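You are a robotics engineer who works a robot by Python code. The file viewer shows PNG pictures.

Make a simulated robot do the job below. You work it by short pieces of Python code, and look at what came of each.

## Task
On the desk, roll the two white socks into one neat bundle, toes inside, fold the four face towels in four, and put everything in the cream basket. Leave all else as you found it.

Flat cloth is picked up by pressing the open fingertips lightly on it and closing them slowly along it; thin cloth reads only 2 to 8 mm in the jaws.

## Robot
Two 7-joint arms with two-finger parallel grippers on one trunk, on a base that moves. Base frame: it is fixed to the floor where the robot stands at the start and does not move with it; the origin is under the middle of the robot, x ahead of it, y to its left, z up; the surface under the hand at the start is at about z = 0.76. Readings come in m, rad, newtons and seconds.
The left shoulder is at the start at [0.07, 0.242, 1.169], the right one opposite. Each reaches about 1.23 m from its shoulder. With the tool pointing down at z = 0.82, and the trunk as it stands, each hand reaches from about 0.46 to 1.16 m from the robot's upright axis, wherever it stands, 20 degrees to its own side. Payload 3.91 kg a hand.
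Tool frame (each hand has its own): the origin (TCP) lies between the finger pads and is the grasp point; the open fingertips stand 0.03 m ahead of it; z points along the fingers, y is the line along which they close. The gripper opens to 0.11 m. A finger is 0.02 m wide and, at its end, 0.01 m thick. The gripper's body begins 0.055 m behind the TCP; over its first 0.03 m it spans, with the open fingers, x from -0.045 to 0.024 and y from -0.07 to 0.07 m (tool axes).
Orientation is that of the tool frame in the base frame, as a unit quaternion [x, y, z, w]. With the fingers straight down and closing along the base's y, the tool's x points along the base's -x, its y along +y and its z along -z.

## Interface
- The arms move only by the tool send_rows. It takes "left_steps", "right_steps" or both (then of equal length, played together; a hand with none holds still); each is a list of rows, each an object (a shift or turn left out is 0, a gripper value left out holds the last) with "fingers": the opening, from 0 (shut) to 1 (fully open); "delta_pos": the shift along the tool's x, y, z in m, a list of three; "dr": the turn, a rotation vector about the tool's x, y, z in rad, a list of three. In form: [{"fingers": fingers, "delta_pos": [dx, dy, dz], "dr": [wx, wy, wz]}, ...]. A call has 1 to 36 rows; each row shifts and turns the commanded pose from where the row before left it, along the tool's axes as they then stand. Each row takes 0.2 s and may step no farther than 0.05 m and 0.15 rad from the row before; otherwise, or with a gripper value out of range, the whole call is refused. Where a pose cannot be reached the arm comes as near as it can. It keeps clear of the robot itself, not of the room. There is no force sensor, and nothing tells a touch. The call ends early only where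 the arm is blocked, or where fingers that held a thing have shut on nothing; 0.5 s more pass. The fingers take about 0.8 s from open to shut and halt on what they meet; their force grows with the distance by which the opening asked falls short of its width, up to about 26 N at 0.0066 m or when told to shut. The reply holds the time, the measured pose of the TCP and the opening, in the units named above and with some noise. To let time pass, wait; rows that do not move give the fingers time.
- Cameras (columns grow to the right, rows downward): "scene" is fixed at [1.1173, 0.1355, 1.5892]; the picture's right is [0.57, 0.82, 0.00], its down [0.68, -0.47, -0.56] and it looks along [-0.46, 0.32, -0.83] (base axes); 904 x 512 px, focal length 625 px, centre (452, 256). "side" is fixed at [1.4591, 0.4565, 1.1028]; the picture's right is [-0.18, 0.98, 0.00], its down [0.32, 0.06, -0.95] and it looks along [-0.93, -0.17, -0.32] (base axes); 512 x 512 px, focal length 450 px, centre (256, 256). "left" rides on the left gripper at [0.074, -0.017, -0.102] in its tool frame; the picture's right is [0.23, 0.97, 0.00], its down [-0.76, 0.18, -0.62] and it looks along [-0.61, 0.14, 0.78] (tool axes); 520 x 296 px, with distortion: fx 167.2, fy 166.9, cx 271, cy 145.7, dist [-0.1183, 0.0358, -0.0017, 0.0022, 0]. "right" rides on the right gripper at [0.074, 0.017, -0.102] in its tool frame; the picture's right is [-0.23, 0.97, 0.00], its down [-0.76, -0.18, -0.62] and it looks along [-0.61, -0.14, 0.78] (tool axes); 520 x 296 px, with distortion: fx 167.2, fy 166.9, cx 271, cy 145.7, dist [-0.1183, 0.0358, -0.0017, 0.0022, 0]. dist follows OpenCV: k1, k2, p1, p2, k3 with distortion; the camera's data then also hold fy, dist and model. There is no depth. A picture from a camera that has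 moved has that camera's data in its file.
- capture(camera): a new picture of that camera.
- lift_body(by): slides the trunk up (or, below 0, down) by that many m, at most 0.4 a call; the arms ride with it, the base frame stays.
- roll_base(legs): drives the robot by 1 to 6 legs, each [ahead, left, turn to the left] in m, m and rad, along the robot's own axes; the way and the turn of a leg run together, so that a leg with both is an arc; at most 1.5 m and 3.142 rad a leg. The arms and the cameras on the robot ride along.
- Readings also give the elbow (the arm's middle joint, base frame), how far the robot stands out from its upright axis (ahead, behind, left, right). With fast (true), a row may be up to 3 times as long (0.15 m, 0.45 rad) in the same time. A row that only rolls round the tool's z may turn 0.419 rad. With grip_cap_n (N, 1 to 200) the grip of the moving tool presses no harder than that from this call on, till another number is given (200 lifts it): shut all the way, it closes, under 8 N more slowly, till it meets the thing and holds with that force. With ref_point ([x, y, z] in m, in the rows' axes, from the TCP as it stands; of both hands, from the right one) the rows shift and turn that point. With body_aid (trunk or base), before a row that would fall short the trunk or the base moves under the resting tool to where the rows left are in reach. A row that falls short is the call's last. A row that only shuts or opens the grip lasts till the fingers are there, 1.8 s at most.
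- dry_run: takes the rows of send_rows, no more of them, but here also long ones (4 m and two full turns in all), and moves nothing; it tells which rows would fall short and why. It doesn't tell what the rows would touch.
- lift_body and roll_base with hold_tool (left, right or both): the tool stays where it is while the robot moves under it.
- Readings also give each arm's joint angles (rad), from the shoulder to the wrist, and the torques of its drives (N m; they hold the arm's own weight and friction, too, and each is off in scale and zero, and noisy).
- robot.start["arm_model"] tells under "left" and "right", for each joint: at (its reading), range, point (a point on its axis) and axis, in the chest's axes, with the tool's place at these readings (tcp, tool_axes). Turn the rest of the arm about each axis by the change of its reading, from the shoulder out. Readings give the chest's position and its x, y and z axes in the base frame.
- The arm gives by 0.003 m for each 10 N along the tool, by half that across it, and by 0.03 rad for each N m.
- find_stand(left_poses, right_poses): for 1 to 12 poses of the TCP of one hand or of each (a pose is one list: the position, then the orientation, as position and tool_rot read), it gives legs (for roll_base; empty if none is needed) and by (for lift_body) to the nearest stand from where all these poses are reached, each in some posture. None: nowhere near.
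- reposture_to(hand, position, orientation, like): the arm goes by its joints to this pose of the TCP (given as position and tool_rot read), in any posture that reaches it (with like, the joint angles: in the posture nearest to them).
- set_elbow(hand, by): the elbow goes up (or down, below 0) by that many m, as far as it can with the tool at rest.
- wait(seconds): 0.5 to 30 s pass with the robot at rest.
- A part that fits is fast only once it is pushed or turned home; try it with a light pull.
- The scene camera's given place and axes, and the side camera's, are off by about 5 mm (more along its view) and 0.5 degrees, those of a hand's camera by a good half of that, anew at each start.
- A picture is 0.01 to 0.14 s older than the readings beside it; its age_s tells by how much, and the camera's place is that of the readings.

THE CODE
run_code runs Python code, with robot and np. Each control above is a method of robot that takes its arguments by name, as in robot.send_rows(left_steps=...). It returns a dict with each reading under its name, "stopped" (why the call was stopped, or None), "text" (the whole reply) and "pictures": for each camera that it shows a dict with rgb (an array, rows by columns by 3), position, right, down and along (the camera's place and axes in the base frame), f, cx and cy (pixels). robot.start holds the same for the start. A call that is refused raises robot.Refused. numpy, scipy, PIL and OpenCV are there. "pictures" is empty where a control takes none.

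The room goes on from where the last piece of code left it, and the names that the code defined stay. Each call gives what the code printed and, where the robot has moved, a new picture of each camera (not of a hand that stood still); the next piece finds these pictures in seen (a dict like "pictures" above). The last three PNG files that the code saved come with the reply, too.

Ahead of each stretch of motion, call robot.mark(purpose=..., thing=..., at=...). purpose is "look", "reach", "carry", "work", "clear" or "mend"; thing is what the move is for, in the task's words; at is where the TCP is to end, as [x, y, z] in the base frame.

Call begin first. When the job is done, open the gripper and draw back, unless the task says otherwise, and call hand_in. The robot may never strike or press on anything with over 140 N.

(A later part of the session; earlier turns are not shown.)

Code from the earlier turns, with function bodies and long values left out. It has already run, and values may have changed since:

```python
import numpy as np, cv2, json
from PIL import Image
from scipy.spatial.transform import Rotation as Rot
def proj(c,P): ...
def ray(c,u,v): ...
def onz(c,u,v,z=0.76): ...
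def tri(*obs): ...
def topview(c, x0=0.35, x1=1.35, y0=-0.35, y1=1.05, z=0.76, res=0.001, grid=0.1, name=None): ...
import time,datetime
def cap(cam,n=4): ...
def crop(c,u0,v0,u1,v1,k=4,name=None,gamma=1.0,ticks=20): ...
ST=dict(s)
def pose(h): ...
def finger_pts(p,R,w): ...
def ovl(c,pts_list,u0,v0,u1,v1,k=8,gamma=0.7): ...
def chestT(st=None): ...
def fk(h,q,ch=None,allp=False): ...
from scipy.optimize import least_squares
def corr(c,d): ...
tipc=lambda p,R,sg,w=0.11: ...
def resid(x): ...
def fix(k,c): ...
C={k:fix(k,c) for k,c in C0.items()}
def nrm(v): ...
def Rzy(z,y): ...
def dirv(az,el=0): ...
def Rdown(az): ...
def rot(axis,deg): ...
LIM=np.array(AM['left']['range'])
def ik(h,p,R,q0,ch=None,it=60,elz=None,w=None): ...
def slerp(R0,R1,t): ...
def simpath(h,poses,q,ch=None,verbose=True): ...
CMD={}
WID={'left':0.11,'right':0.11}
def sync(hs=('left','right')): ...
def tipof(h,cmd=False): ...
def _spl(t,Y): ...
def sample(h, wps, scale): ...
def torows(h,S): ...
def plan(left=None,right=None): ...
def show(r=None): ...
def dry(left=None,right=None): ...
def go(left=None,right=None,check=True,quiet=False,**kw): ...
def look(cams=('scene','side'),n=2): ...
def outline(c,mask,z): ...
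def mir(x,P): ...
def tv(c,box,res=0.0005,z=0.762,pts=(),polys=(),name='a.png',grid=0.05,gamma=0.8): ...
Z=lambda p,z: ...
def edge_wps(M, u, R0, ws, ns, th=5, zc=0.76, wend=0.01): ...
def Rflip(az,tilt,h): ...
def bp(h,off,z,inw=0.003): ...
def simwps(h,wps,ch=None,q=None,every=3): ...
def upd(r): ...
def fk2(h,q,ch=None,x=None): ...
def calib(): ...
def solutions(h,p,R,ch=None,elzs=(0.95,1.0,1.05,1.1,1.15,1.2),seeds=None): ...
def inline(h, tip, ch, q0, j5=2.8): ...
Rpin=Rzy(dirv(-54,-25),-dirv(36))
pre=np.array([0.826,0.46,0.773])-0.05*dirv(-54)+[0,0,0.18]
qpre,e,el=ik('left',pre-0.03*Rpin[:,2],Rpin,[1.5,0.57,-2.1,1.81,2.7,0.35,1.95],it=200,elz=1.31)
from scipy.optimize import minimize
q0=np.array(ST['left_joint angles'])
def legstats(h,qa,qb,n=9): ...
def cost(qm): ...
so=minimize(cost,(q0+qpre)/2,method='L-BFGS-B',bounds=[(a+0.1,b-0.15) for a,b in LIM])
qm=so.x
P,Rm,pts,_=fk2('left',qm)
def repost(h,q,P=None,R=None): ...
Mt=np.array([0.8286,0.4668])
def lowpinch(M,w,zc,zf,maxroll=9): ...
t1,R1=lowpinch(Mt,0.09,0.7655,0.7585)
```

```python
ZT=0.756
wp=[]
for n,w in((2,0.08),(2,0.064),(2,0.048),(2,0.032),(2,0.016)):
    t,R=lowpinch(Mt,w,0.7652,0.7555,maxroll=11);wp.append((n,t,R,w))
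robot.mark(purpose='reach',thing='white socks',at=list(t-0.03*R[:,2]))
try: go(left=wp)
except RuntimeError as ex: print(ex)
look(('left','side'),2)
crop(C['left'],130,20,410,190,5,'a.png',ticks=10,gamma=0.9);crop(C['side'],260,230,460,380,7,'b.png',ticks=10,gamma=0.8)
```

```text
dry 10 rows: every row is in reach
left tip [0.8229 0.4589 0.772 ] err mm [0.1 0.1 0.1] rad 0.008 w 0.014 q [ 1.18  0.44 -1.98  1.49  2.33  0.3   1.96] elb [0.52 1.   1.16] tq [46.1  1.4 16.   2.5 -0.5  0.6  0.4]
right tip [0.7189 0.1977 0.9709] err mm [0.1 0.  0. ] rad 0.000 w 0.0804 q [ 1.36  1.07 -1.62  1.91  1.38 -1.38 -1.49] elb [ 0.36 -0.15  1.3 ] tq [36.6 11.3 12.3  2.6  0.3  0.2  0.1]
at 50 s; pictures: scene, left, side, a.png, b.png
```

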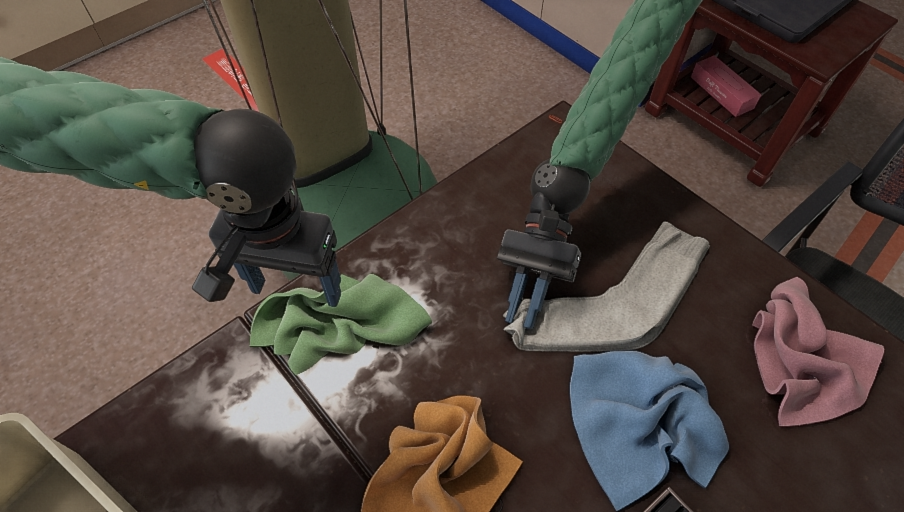

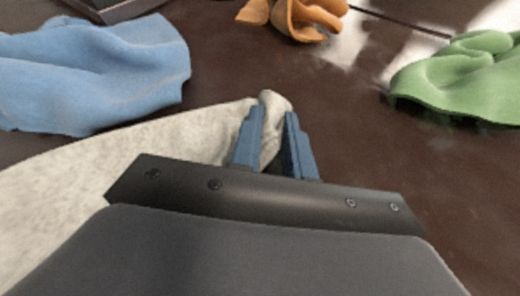

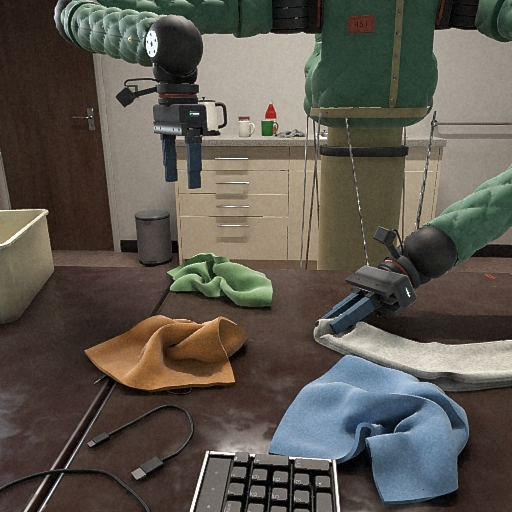

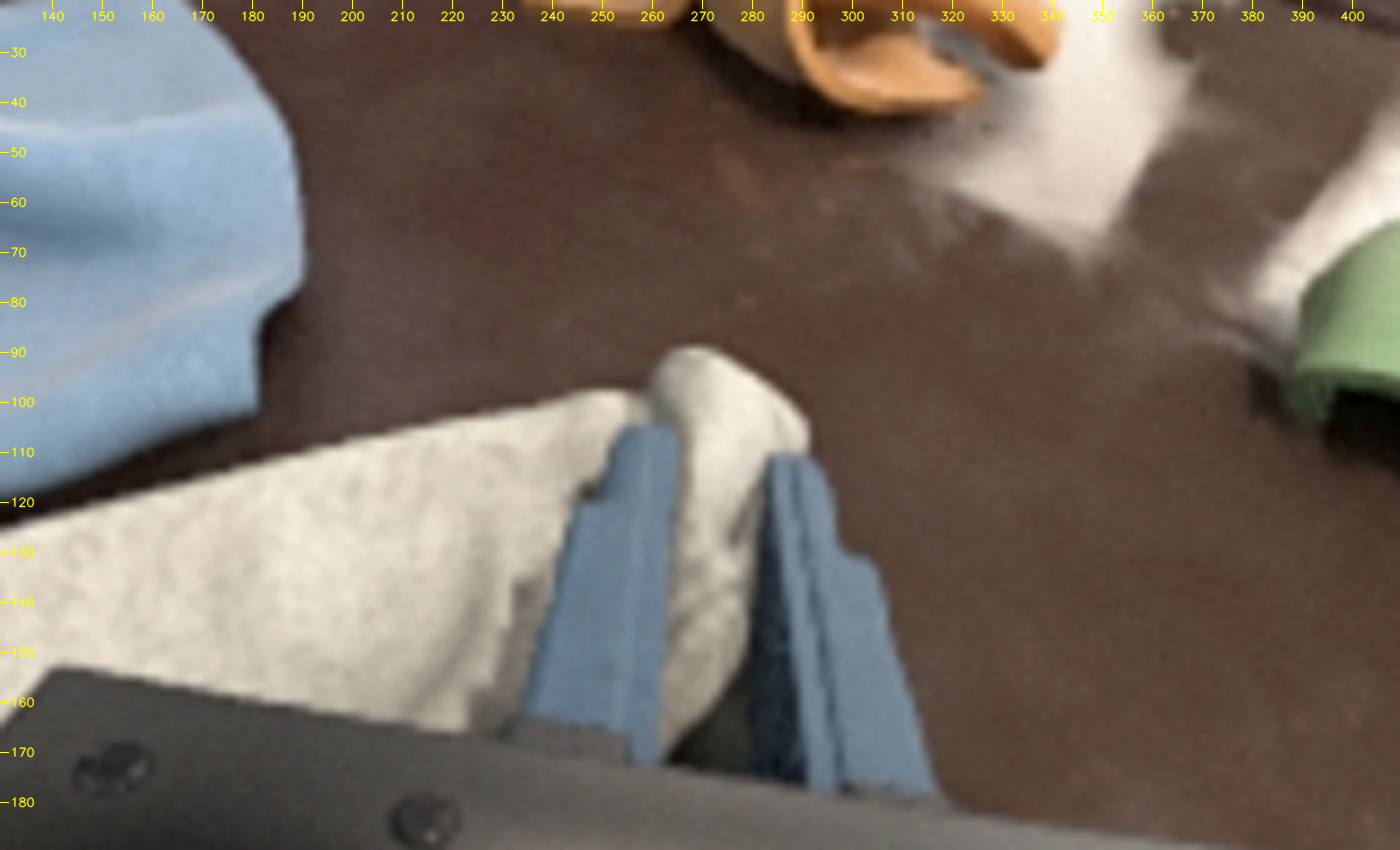

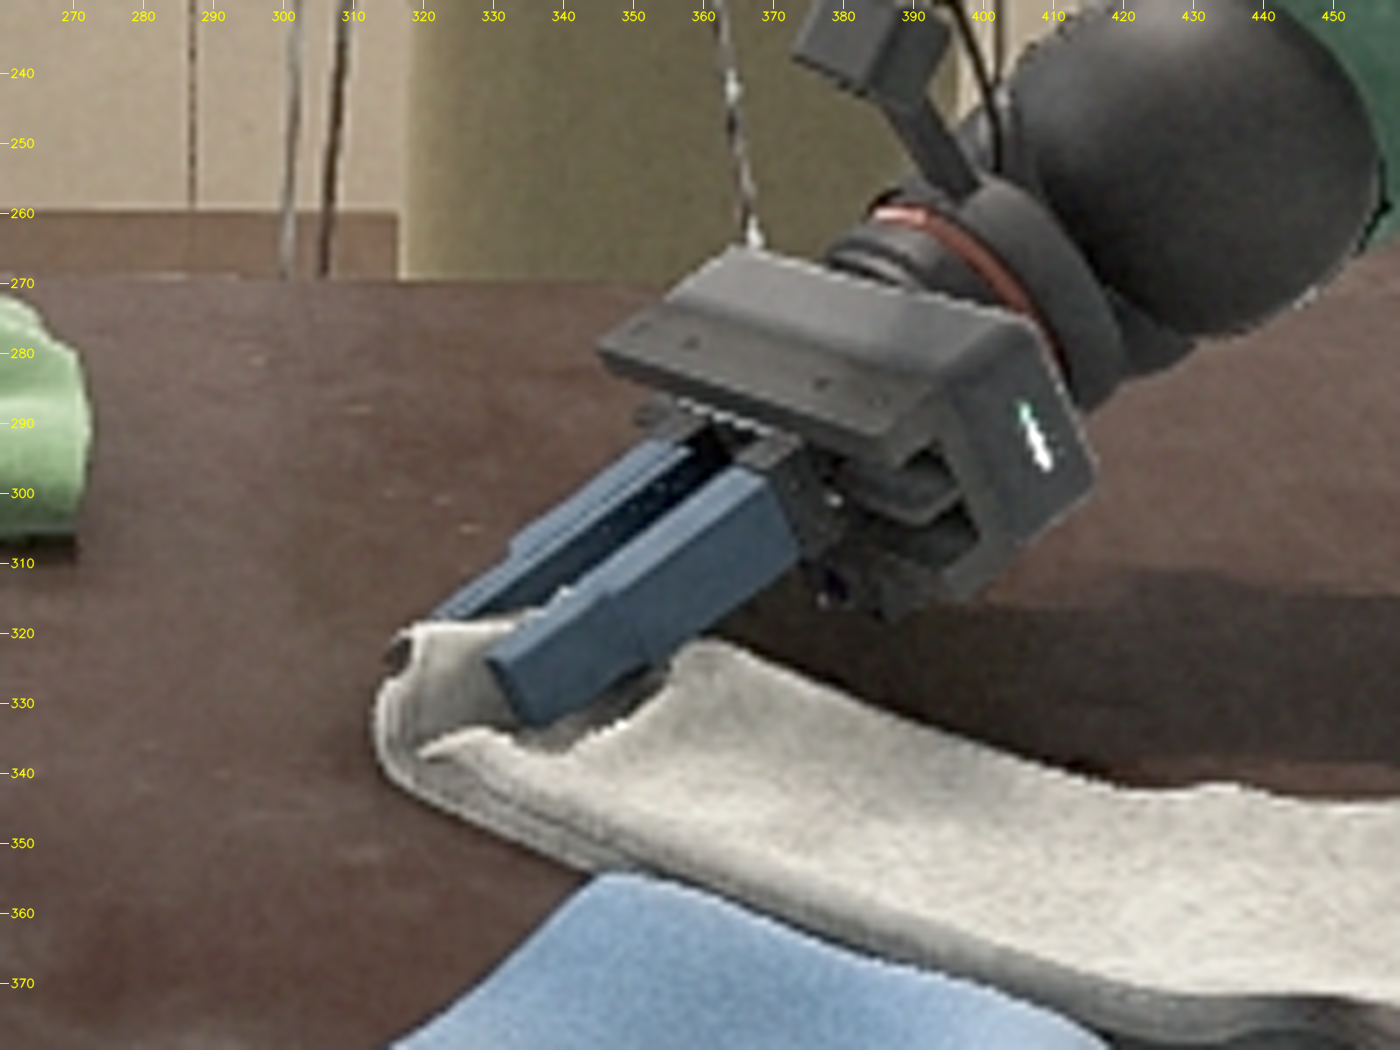

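```python
r=upd(robot.send_rows(left_steps=[{'fingers':0}]));WID['left']=0;print(r['stopped'],ST['left_grip_width'])
calib()
def inl(h,tip,incl,ssum,q0,j5frac=None,ch=None):
    # posture with J6=0, given tip and downward inclination; returns q[:4]
    def f(x):
        P,Rt,pts,_=fk2(h,np.r_[x,0,0,0],ch)
        return np.r_[P+0.03*Rt[:,2]-tip,0.3*(Rt[2,2]+np.sin(np.radians(incl)))]
    return least_squares(f,q0[:4]).x
qn=np.array(ST['left_joint angles'])
qs=[qn]
for tip,incl,j6 in(([0.838,0.50,0.87],22,0.15),([0.835,0.56,1.0],11,0.03),([0.81,0.58,1.135],0,0.0)):
    q4=inl('left',np.array(tip),incl,0,qs[-1]);q=np.r_[q4,2.33,j6,1.96]
    for _ in range(3):
        Rt=fk2('left',q)[1]; q[6]-=np.arctan2(Rt[2,1],Rt[2,0])*-1
    P,Rt,pts,_=fk2('left',q);print(np.round(q,2),np.round(P+0.03*Rt[:,2],3),np.round(Rt[:,0],2),np.degrees(np.arctan2(Rt[1,2],Rt[0,2])),np.round(pts[3],2));qs.append(q)
def q2wp(h,q,n,w=None):
    P,Rt=fk2(h,q)[:2];return (n,P+0.03*Rt[:,2],Rt,w)
wp=[q2wp('left',q,n,0) for q,n in zip(qs[1:],(4,4,5))]
simwps('left',wp,every=2);dry(left=wp)
```

```text
None 0.0076
left [ 0.0093  0.0044 -0.0004 -0.0035  0.008  -0.0001 -0.0001  0.0001  0.0003
 -0.0001  0.0004 -0.0003  0.0005 -0.0001  0.0007  0.0006] 0.4303838804844778
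right [ 0.0091  0.0036 -0.0002 -0.0031  0.0083  0.0005 -0.0002 -0.0003  0.0003
 -0.0001  0.0003 -0.      0.0004 -0.0007 -0.0002  0.0001] 0.46163637244792266
[ 1.13  0.6  -1.72  1.58  2.33  0.15  1.44] [0.866 0.512 0.883] [-0.3  -0.54  0.79] -53.564492580471025 [0.5  1.07 1.15]
[ 1.05  0.77 -1.47  1.77  2.33  0.03  1.98] [0.841 0.563 1.002] [ 0.12 -0.14  0.98] -56.60756526063138 [0.44 1.14 1.15]
[ 0.97  0.84 -1.24  1.93  2.33  0.    1.91] [0.81  0.58  1.135] [-0.05 -0.03  1.  ] -57.98804974189143 [0.4  1.17 1.15]
left 1 [0.83 0.5  0.83] [ 1.23  0.49 -1.97  1.53  2.22  0.28  1.91] err 0.000 elb [0.54 1.02 1.18]
left 3 [0.85 0.54 0.89] [ 1.28  0.57 -1.94  1.58  2.07  0.27  1.84] err 0.000 elb [0.53 1.05 1.21]
left 5 [0.84 0.57 0.95] [ 1.15  0.69 -1.67  1.67  1.94  0.11  2.15] err 0.000 elb [0.48 1.11 1.17]
left 7 [0.82 0.59 1.01] [ 1.08  0.77 -1.52  1.77  2.    0.05  2.32] err 0.000 elb [0.44 1.14 1.16]
left 9 [0.81 0.6  1.07] [ 0.97  0.8  -1.32  1.84  1.93  0.    2.31] err 0.000 elb [0.41 1.16 1.14]
left 11 [0.8  0.6  1.12] [ 0.98  0.84 -1.27  1.91  1.93  0.    2.31] err 0.000 elb [0.4  1.17 1.15]
left 12 [0.79 0.61 1.13] [ 0.98  0.84 -1.25  1.93  1.93  0.    2.31] err 0.000 elb [0.4  1.17 1.15]
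dry 17 rows: every row is in reach
at 55 s; pictures: scene, left, side
```

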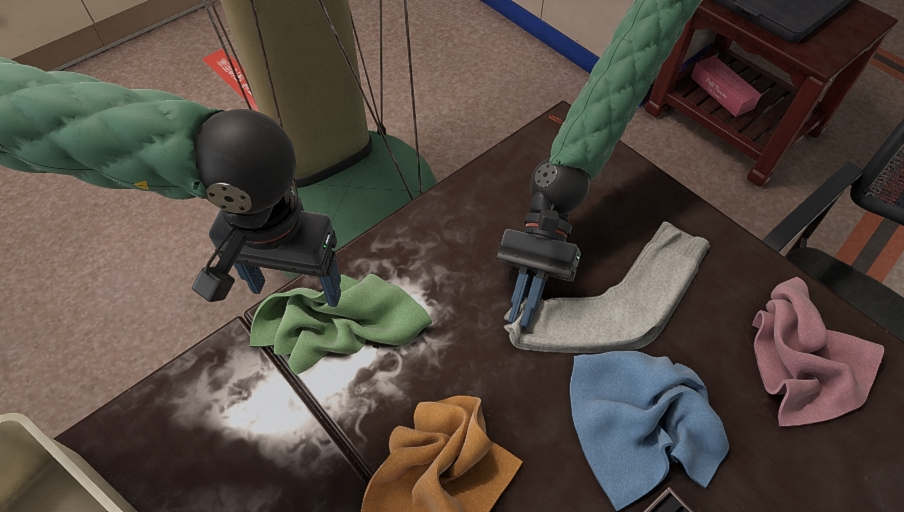

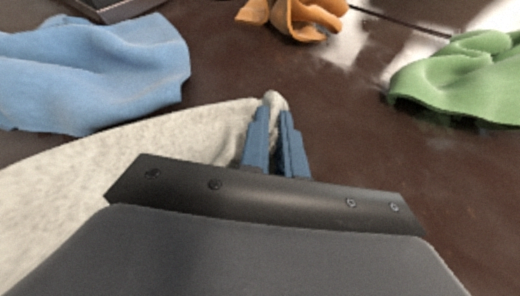

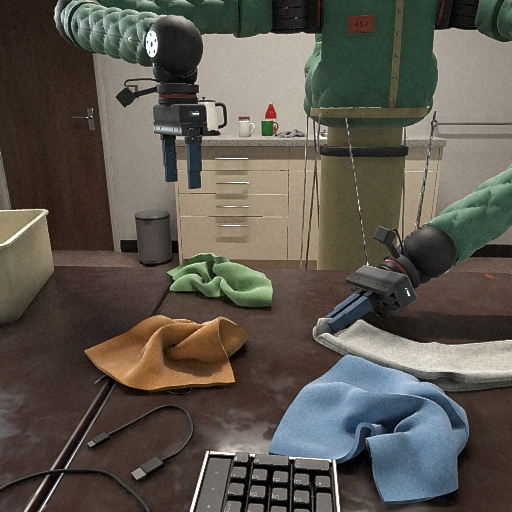

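```python
Rl=lambda az,incl:Rzy(dirv(az,-incl),-dirv(az+90))
wp=[(5,[0.845,0.505,0.87],Rl(-55,20),0),(5,[0.84,0.56,1.0],Rl(-56.5,10),0),(6,[0.81,0.58,1.135],Rl(-58,0),0)]
simwps('left',wp,every=4)
robot.mark(purpose='work',thing='white socks',at=[0.794,0.605,1.135])
go(left=wp)
look(('scene','side','right'),2)
Image.fromarray(np.hstack([crop(C['side'],280,50,512,380,3,ticks=20,gamma=0.8),crop(C['scene'],500,0,760,330,3,ticks=20,gamma=0.8)])).save('a.png')
```

```text
left 3 [0.83 0.52 0.86] [ 1.17  0.56 -1.84  1.57  2.29  0.19  2.07] err 0.000 elb [0.51 1.05 1.16]
left 7 [0.83 0.57 0.95] [ 1.1   0.71 -1.61  1.71  2.19  0.09  2.12] err 0.000 elb [0.46 1.12 1.16]
left 11 [0.82 0.59 1.05] [ 1.01  0.8  -1.38  1.83  2.14  0.01  2.14] err 0.000 elb [0.42 1.15 1.15]
left 15 [0.79 0.61 1.14] [ 0.98  0.84 -1.25  1.93  2.15  0.    2.15] err 0.000 elb [0.4  1.17 1.15]
dry 16 rows: every row is in reach
left tip [0.8106 0.5812 1.135 ] err mm [0.4 1.1 0. ] rad 0.008 w 0.0073 q [ 0.99  0.84 -1.27  1.93  2.18  0.02  2.13] elb [0.39 1.18 1.16] tq [38.5 10.6 19.1  6.3  0.   0.5  0.5]
right tip [0.719  0.1978 0.9708] err mm [ 0.2  0.1 -0.1] rad 0.000 w 0.0804 q [ 1.36  1.07 -1.62  1.9   1.39 -1.38 -1.49] elb [ 0.36 -0.15  1.3 ] tq [35.6 10.6 12.1  1.6  0.5  0.1 -0.1]
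at 60 s; pictures: scene, left, side, a.png
```

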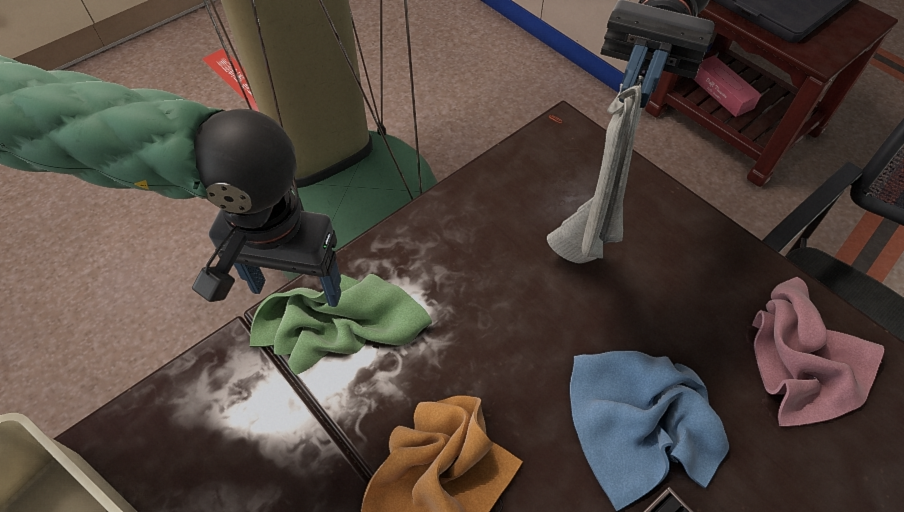

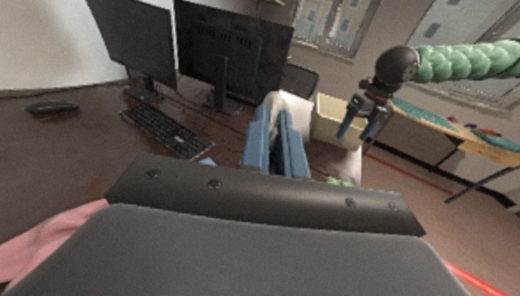

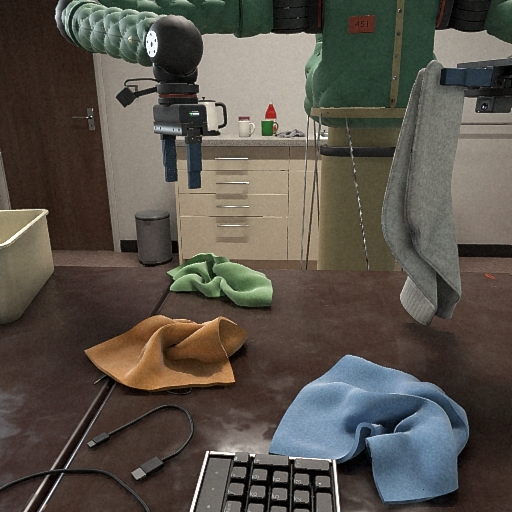

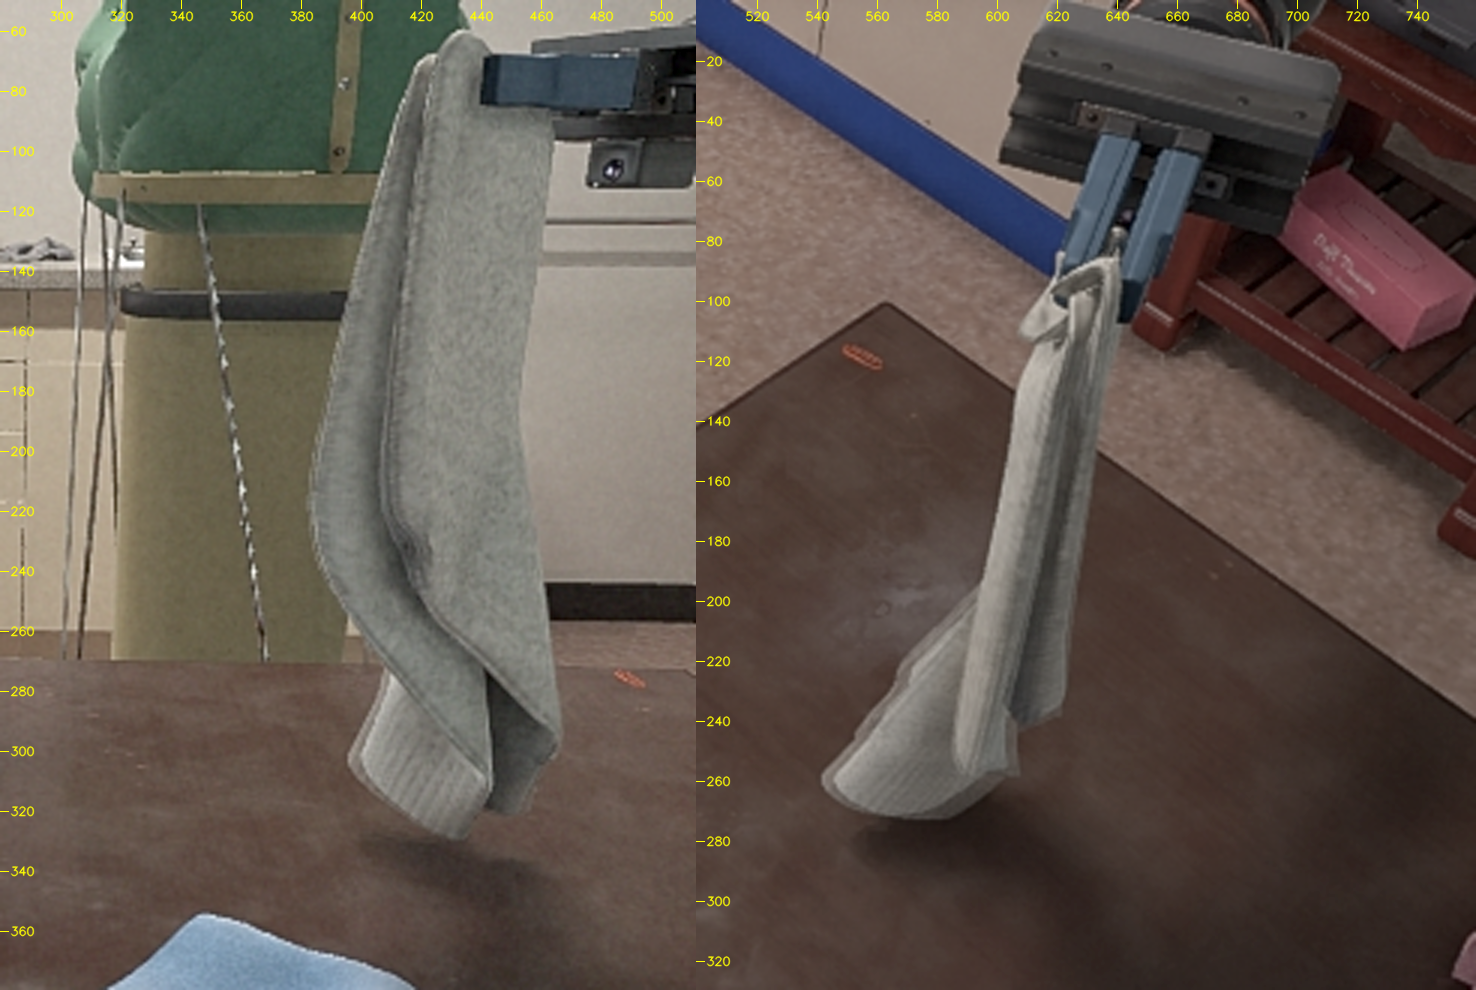

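```python
time.sleep(2)
look(('scene','side','right','left'),1)
Image.fromarray(np.hstack([crop(C['side'],330,40,512,350,4,ticks=20,gamma=0.7),crop(C['scene'],520,20,720,330,4,ticks=20,gamma=0.7)])).save('a.png')
crop(C['right'],0,100,260,296,5,'b.png',gamma=0.7)
```

```text
at 61 s; pictures: a.png, b.png
```

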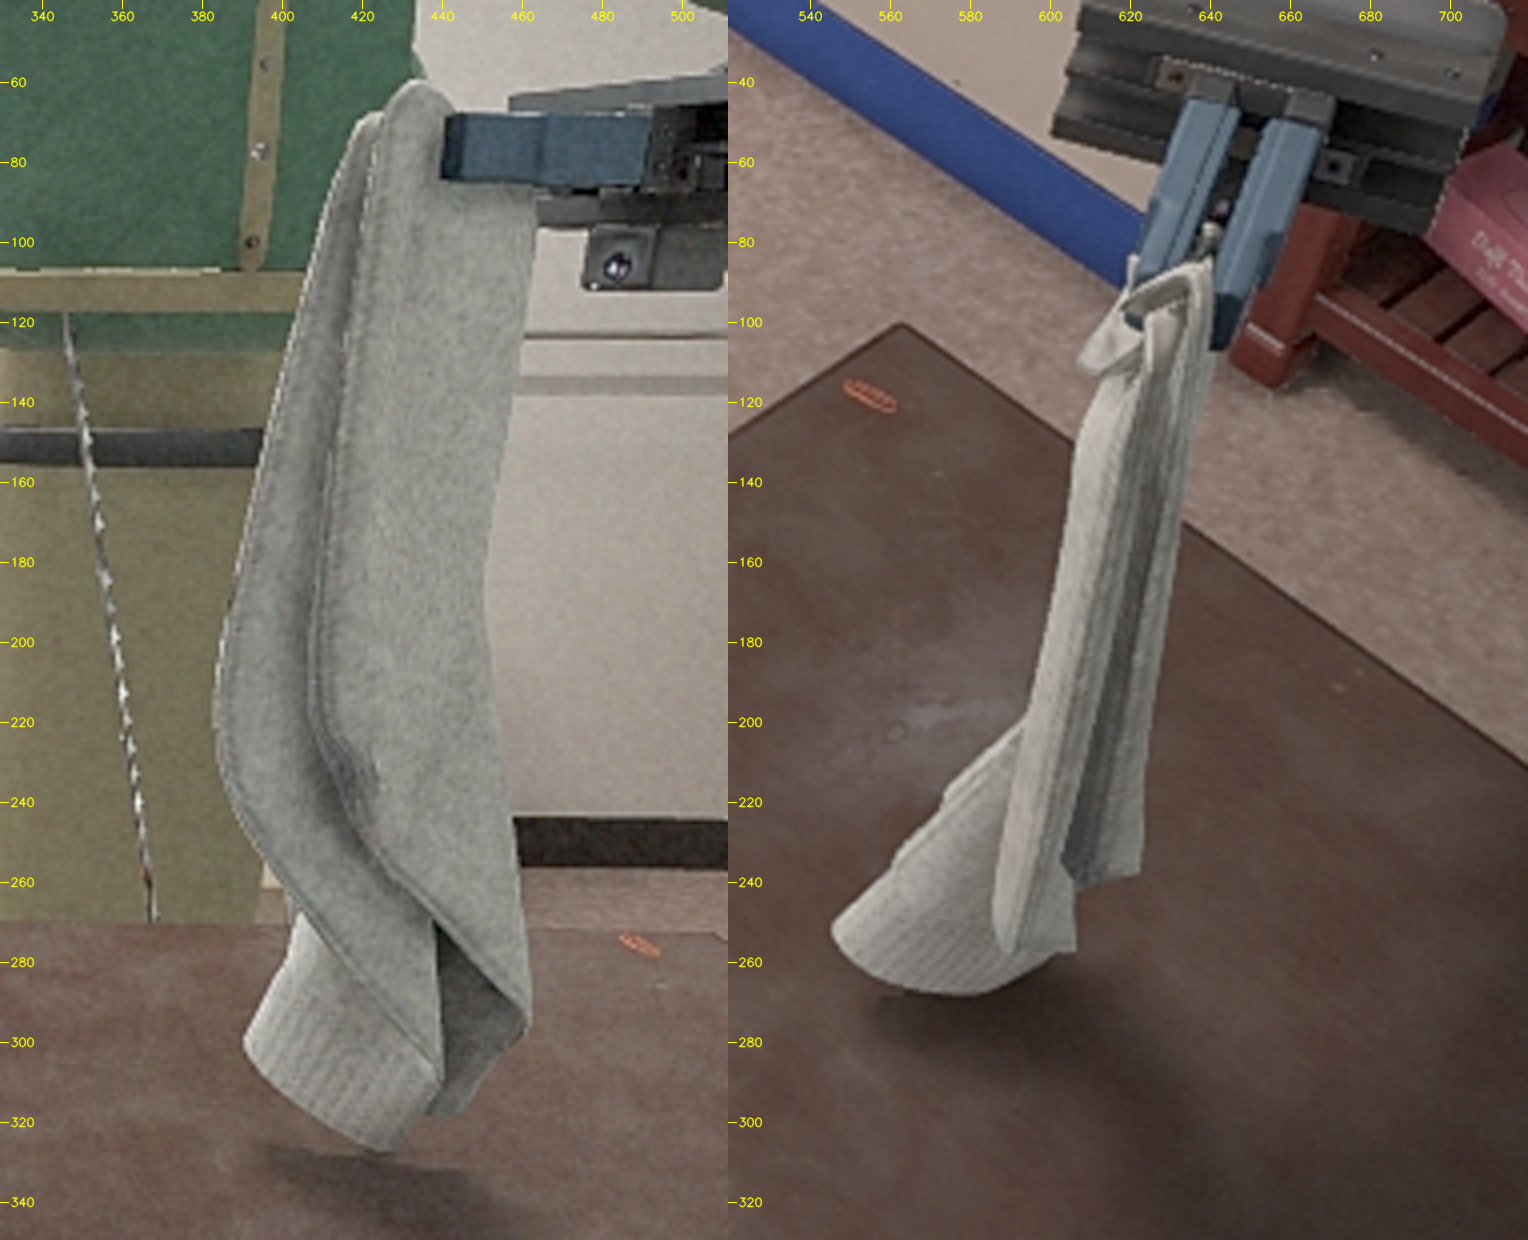

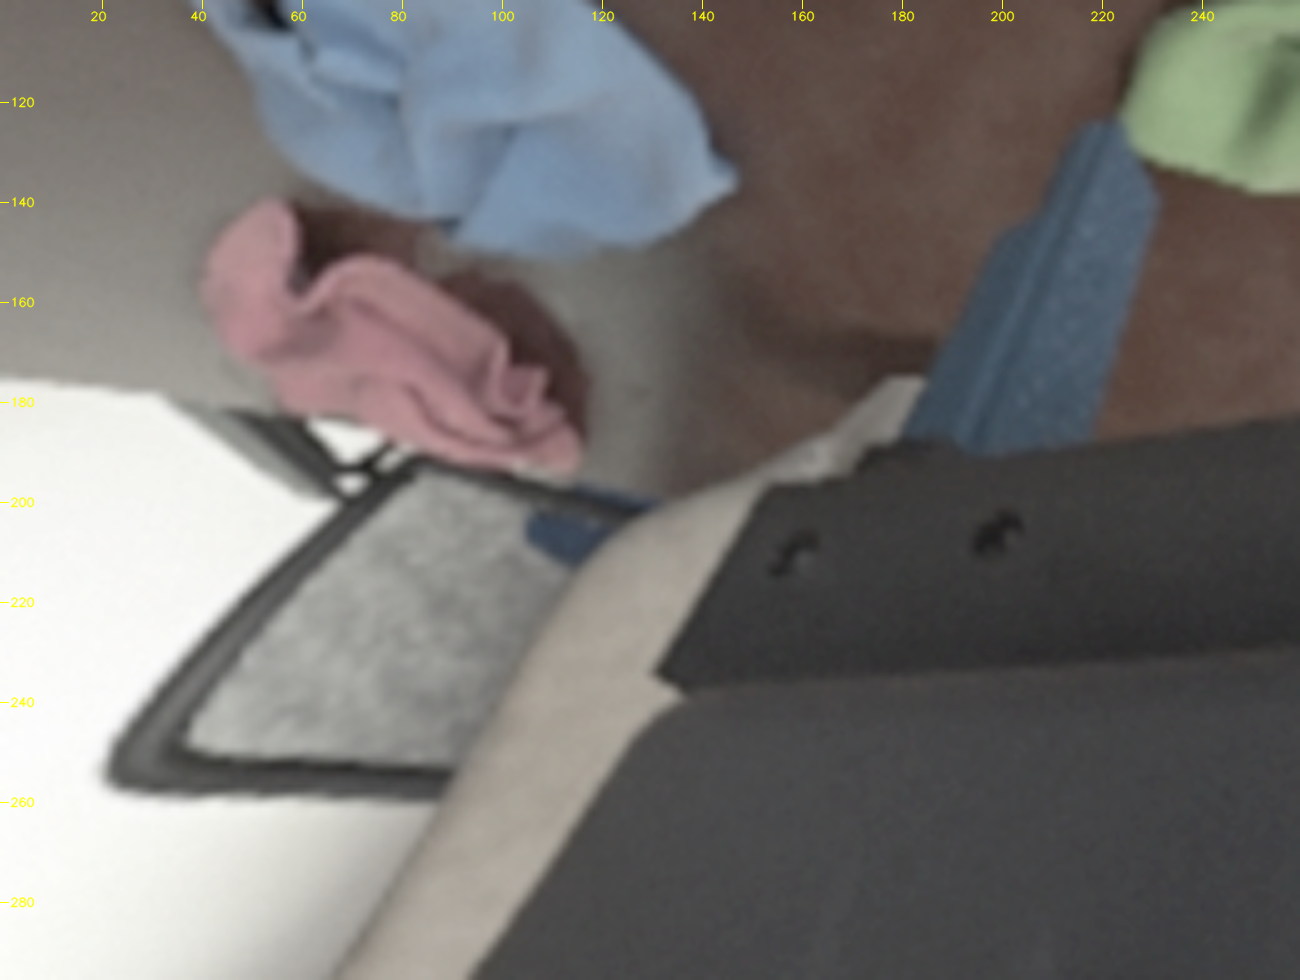

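```python
def twist_wps(dang,tip1,incl1,nrows,nseg=8,tiltfrac=1.0):
    q0=np.array(ST['left_joint angles']);p0=tipof('left',True);R0=CMD['left'][1]
    inc0=np.degrees(-np.arcsin(R0[2,2]));out=[];R=R0;q4=q0
    for i in range(1,nseg+1):
        t=i/nseg;tip=p0+(np.array(tip1)-p0)*t;inc=inc0+(incl1-inc0)*min(1,t/tiltfrac)
        q4=inl('left',tip,inc,0,q4);z=fk2('left',np.r_[q4,0,0,0])[1][:,2]
        ax=np.cross(R[:,2],z);Rn=(Rot.from_rotvec(ax/ max(np.linalg.norm(ax),1e-9)*np.arcsin(np.linalg.norm(ax))).as_matrix())@R
        R=Rn@Rot.from_rotvec([0,0,np.radians(dang/nseg)]).as_matrix();out.append((nrows/nseg,tip,R,0))
    return out
sync(['left'])
wp=twist_wps(180,[0.81,0.55,1.11],-8,24,tiltfrac=0.4)
simwps('left',wp,every=4)
robot.mark(purpose='work',thing='white socks',at=[0.795,0.575,1.105])
go(left=wp)
time.sleep(1.5)
look(('scene','side','left'),1)
Image.fromarray(np.hstack([crop(C['side'],310,40,512,350,4,ticks=20,gamma=0.7),crop(C['scene'],500,20,700,330,4,ticks=20,gamma=0.7)])).save('a.png')
```

```text
left 3 [0.79 0.6  1.13] [ 0.87  0.81 -1.14  1.92  1.87  0.01  1.84] err 0.000 elb [0.39 1.16 1.11]
left 7 [0.79 0.6  1.12] [ 0.86  0.79 -1.16  1.92  1.64  0.1   1.52] err 0.000 elb [0.39 1.15 1.1 ]
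left 11 [0.79 0.59 1.12] [ 0.89  0.79 -1.22  1.91  1.62  0.17  1.02] err 0.000 elb [0.4  1.15 1.11]
left 15 [0.79 0.58 1.11] [ 0.93  0.79 -1.27  1.91  1.63  0.2   0.5 ] err 0.000 elb [0.4  1.15 1.12]
left 19 [0.79 0.58 1.11] [ 0.96  0.79 -1.33  1.9   1.65  0.23 -0.02] err 0.000 elb [0.41 1.15 1.13]
left 23 [0.79 0.57 1.11] [ 1.    0.78 -1.38  1.89  1.66  0.27 -0.54] err 0.000 elb [0.42 1.15 1.14]
dry 24 rows: every row is in reach
left tip [0.8097 0.549  1.1096] err mm [-0.1 -0.9 -0.4] rad 0.007 w 0.0069 q [ 0.53  0.58 -0.75  1.89  1.57 -0.18 -0.74] elb [0.32 1.07 0.97] tq [33.2  9.7 14.  10.8  0.   0.7  0.5]
right tip [0.7188 0.1977 0.9709] err mm [0. 0. 0.] rad 0.000 w 0.0804 q [ 1.36  1.07 -1.62  1.9   1.39 -1.38 -1.49] elb [ 0.36 -0.15  1.3 ] tq [35.4 11.3 12.9  0.2  0.3  0.2 -0.1]
at 67 s; pictures: scene, left, side, a.png
```

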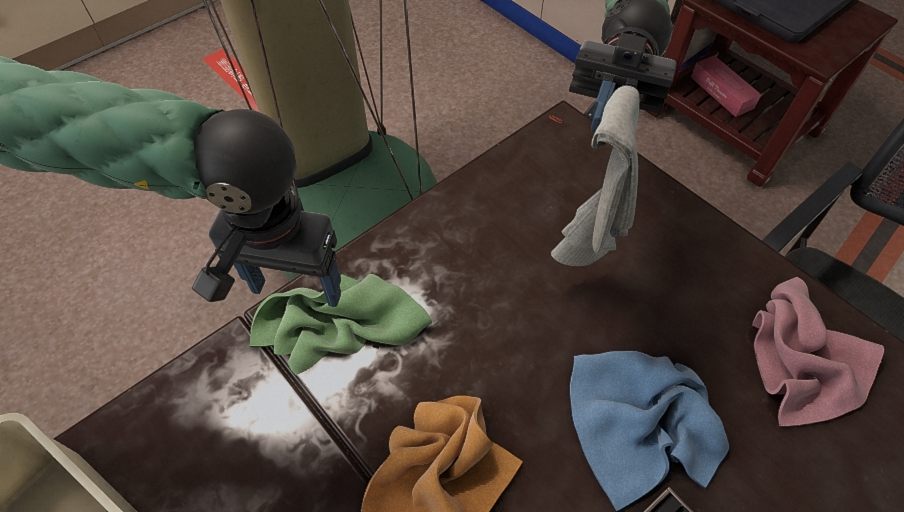

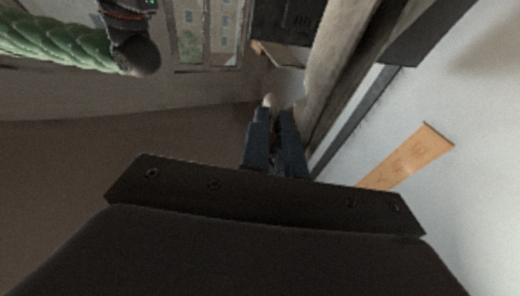

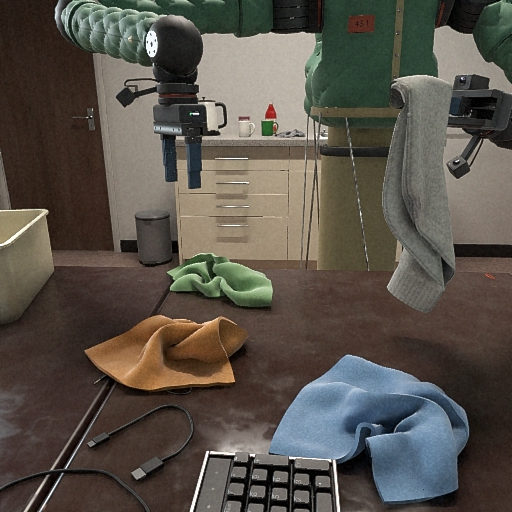

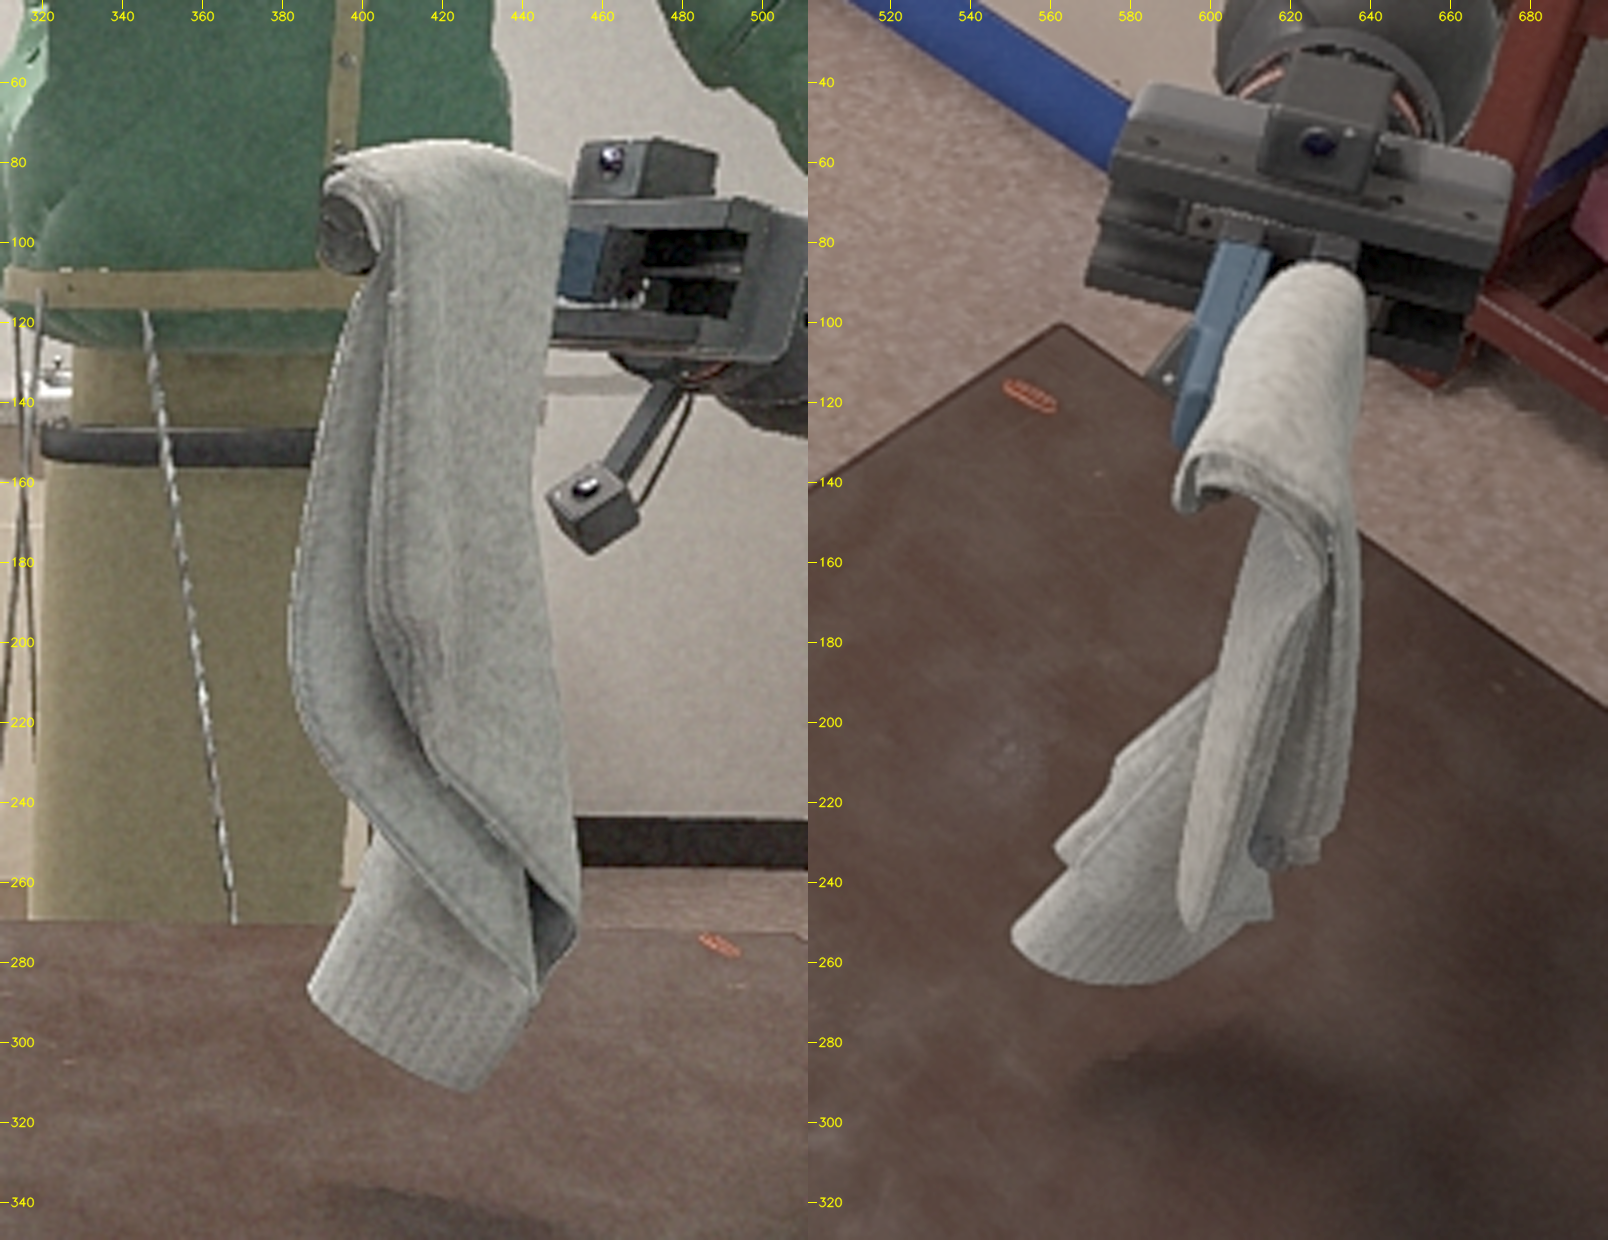

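```python
qn=np.array(ST['left_joint angles']);Rn=fk2('left',qn)[1]
q4=inl('left',np.array([0.85,0.56,1.17]),0,0,qn)
def net_twist(qa,qb,n=40):
    tot=0;Rp=fk2('left',qa)[1]
    for t in np.linspace(0,1,n+1)[1:]:
        R=fk2('left',qa+(qb-qa)*t)[1];tot+=Rot.from_matrix(Rp.T@R).as_rotvec()[2];Rp=R
    return np.degrees(tot)
qb=np.r_[q4,-2.75,0,2.5]
for _ in range(3): qb[6]+=np.radians(net_twist(qn,qb)-60)
print(np.round(qb,2),net_twist(qn,qb));L,dev,sink,PP=legstats('left',qn,qb);print(L,dev,sink)
for t in np.linspace(0,1,6):
    P,Rt,pts,_=fk2('left',qn+(qb-qn)*t);print(np.round(P,3),np.round(Rt[:,2],2),np.round(pts[3],2))
```

```text
[ 1.1   0.79 -1.32  1.86 -2.75  0.    2.93] 60.00000000000005
0.10646462143242309 0.018702859827244636 0.0
[0.792 0.572 1.105] [ 0.57 -0.81  0.14] [0.33 1.07 0.97]
[0.816 0.572 1.117] [ 0.64 -0.76  0.09] [0.37 1.08 1.01]
[0.828 0.573 1.145] [ 0.65 -0.75  0.14] [0.39 1.1  1.05]
[0.827 0.569 1.167] [ 0.59 -0.79  0.16] [0.42 1.12 1.09]
[0.825 0.57  1.172] [ 0.53 -0.84  0.1 ] [0.43 1.14 1.14]
[0.834 0.585 1.17 ] [ 0.53 -0.85 -0.  ] [0.44 1.15 1.18]
at 67 s; pictures: none, as the robot has not moved
```

```python
qb[6]-=np.radians(10)
robot.mark(purpose='work',thing='white socks',at=[0.834,0.585,1.17])
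repost('left',qb);sync();show()
time.sleep(2)
look(('scene','side','left','right'),1)
Image.fromarray(np.hstack([crop(C['side'],310,0,512,310,4,ticks=20,gamma=0.7),crop(C['scene'],530,20,730,330,4,ticks=20,gamma=0.7)])).save('a.png')
```

```text
Traceback (most recent call last):
  File "code37", line 4, in <module>
    repost('left',qb);sync();show()
    ~~~~~~^^^^^^^^^^^
  File "code29", line 4, in repost
    r=upd(robot.reposture_to(hand=h,position=[float(a) for a in P],orientation=[float(a) for a in Rot.from_matrix(R).as_quat()],like=[float(a) for a in q]))
          ~~~~~~~~~~~~~~~~~~^^^^^^^^^^^^^^^^^^^^^^^^^^^^^^^^^^^^^^^^^^^^^^^^^^^^^^^^^^^^^^^^^^^^^^^^^^^^^^^^^^^^^^^^^^^^^^^^^^^^^^^^^^^^^^^^^^^^^^^^^^^^^^^
Refused: it found no way there; nothing moved
at 67 s; pictures: scene, side
```

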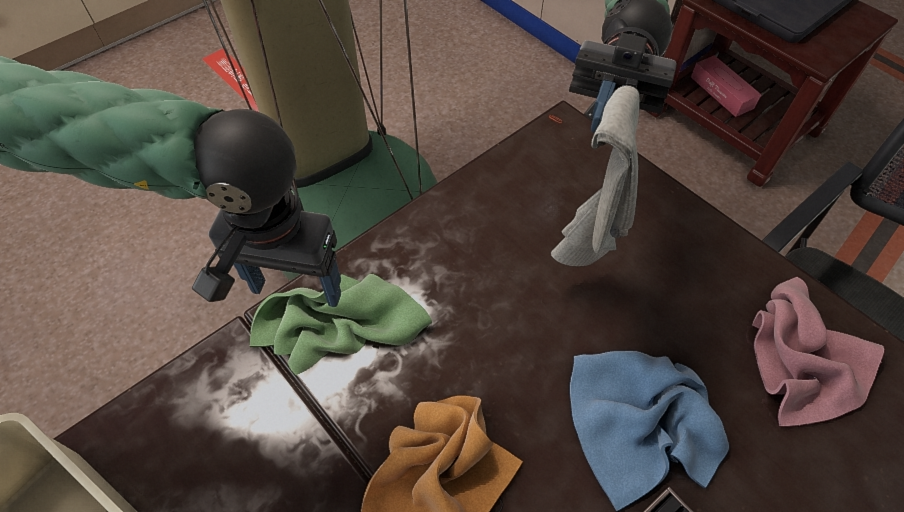

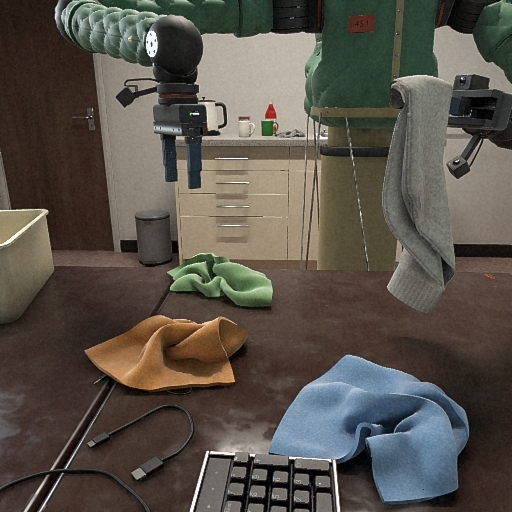

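```python
def tgt(j5,j6,tip,incl,tw):
    def f(x):
        P,Rt,pts,_=fk2('left',np.r_[x,j5,j6,0]);return np.r_[P+0.03*Rt[:,2]-tip,0.3*(Rt[2,2]+np.sin(np.radians(incl)))]
    qn=np.array(ST['left_joint angles']);q=np.r_[least_squares(f,qn[:4]).x,j5,j6,0]
    for _ in range(4): q[6]+=np.radians(net_twist(qn,q)-tw)
    return q
done=False
for j5,j6,tw in((-2.6,0.15,70),(-2.6,-0.15,70),(-2.4,0.2,70),(-0.5,-0.15,35),(-0.3,-0.2,35)):
    qb=tgt(j5,j6,np.array([0.85,0.56,1.17]),0,tw);print(np.round(qb,2),np.round(legstats('left',qn,qb)[:3],3))
    try: repost('left',qb);done=True;break
    except robot.Refused as ex: print(ex)
sync();show()
if done:
    time.sleep(2)
    look(('scene','side','left','right'),1)
    Image.fromarray(np.hstack([crop(C['side'],310,0,512,310,4,ticks=20,gamma=0.7),crop(C['scene'],530,20,730,330,4,ticks=20,gamma=0.7)])).save('a.png')
```

```text
[ 0.94  0.75 -1.12  1.89 -2.6   0.15  2.5 ] [0.116 0.025 0.   ]
it found no way there; nothing moved
[ 1.25  0.8  -1.5   1.81 -2.6  -0.15  2.67] [0.127 0.028 0.   ]
it found no way there; nothing moved
[ 0.86  0.72 -1.01  1.9  -2.4   0.2   2.24] [0.124 0.027 0.   ]
it found no way there; nothing moved
[ 1.14  0.8  -1.38  1.9  -0.5  -0.15  1.14] [0.095 0.023 0.   ]
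reposture None 72.0
left tip [0.8499 0.5605 1.1699] err mm [0. 0. 0.] rad 0.000 w 0.0067 q [ 1.12  0.8  -1.35  1.9  -0.39 -0.15  1.02] elb [0.43 1.16 1.19] tq [43.   8.1 20.4  4.  -0.2 -0.2  0.4]
right tip [0.7188 0.1977 0.9709] err mm [0. 0. 0.] rad 0.000 w 0.0804 q [ 1.36  1.07 -1.62  1.9   1.39 -1.38 -1.49] elb [ 0.36 -0.15  1.3 ] tq [36.  11.8 12.4  0.5  0.4  0.3 -0.2]
at 74 s; pictures: scene, left, side, a.png
```

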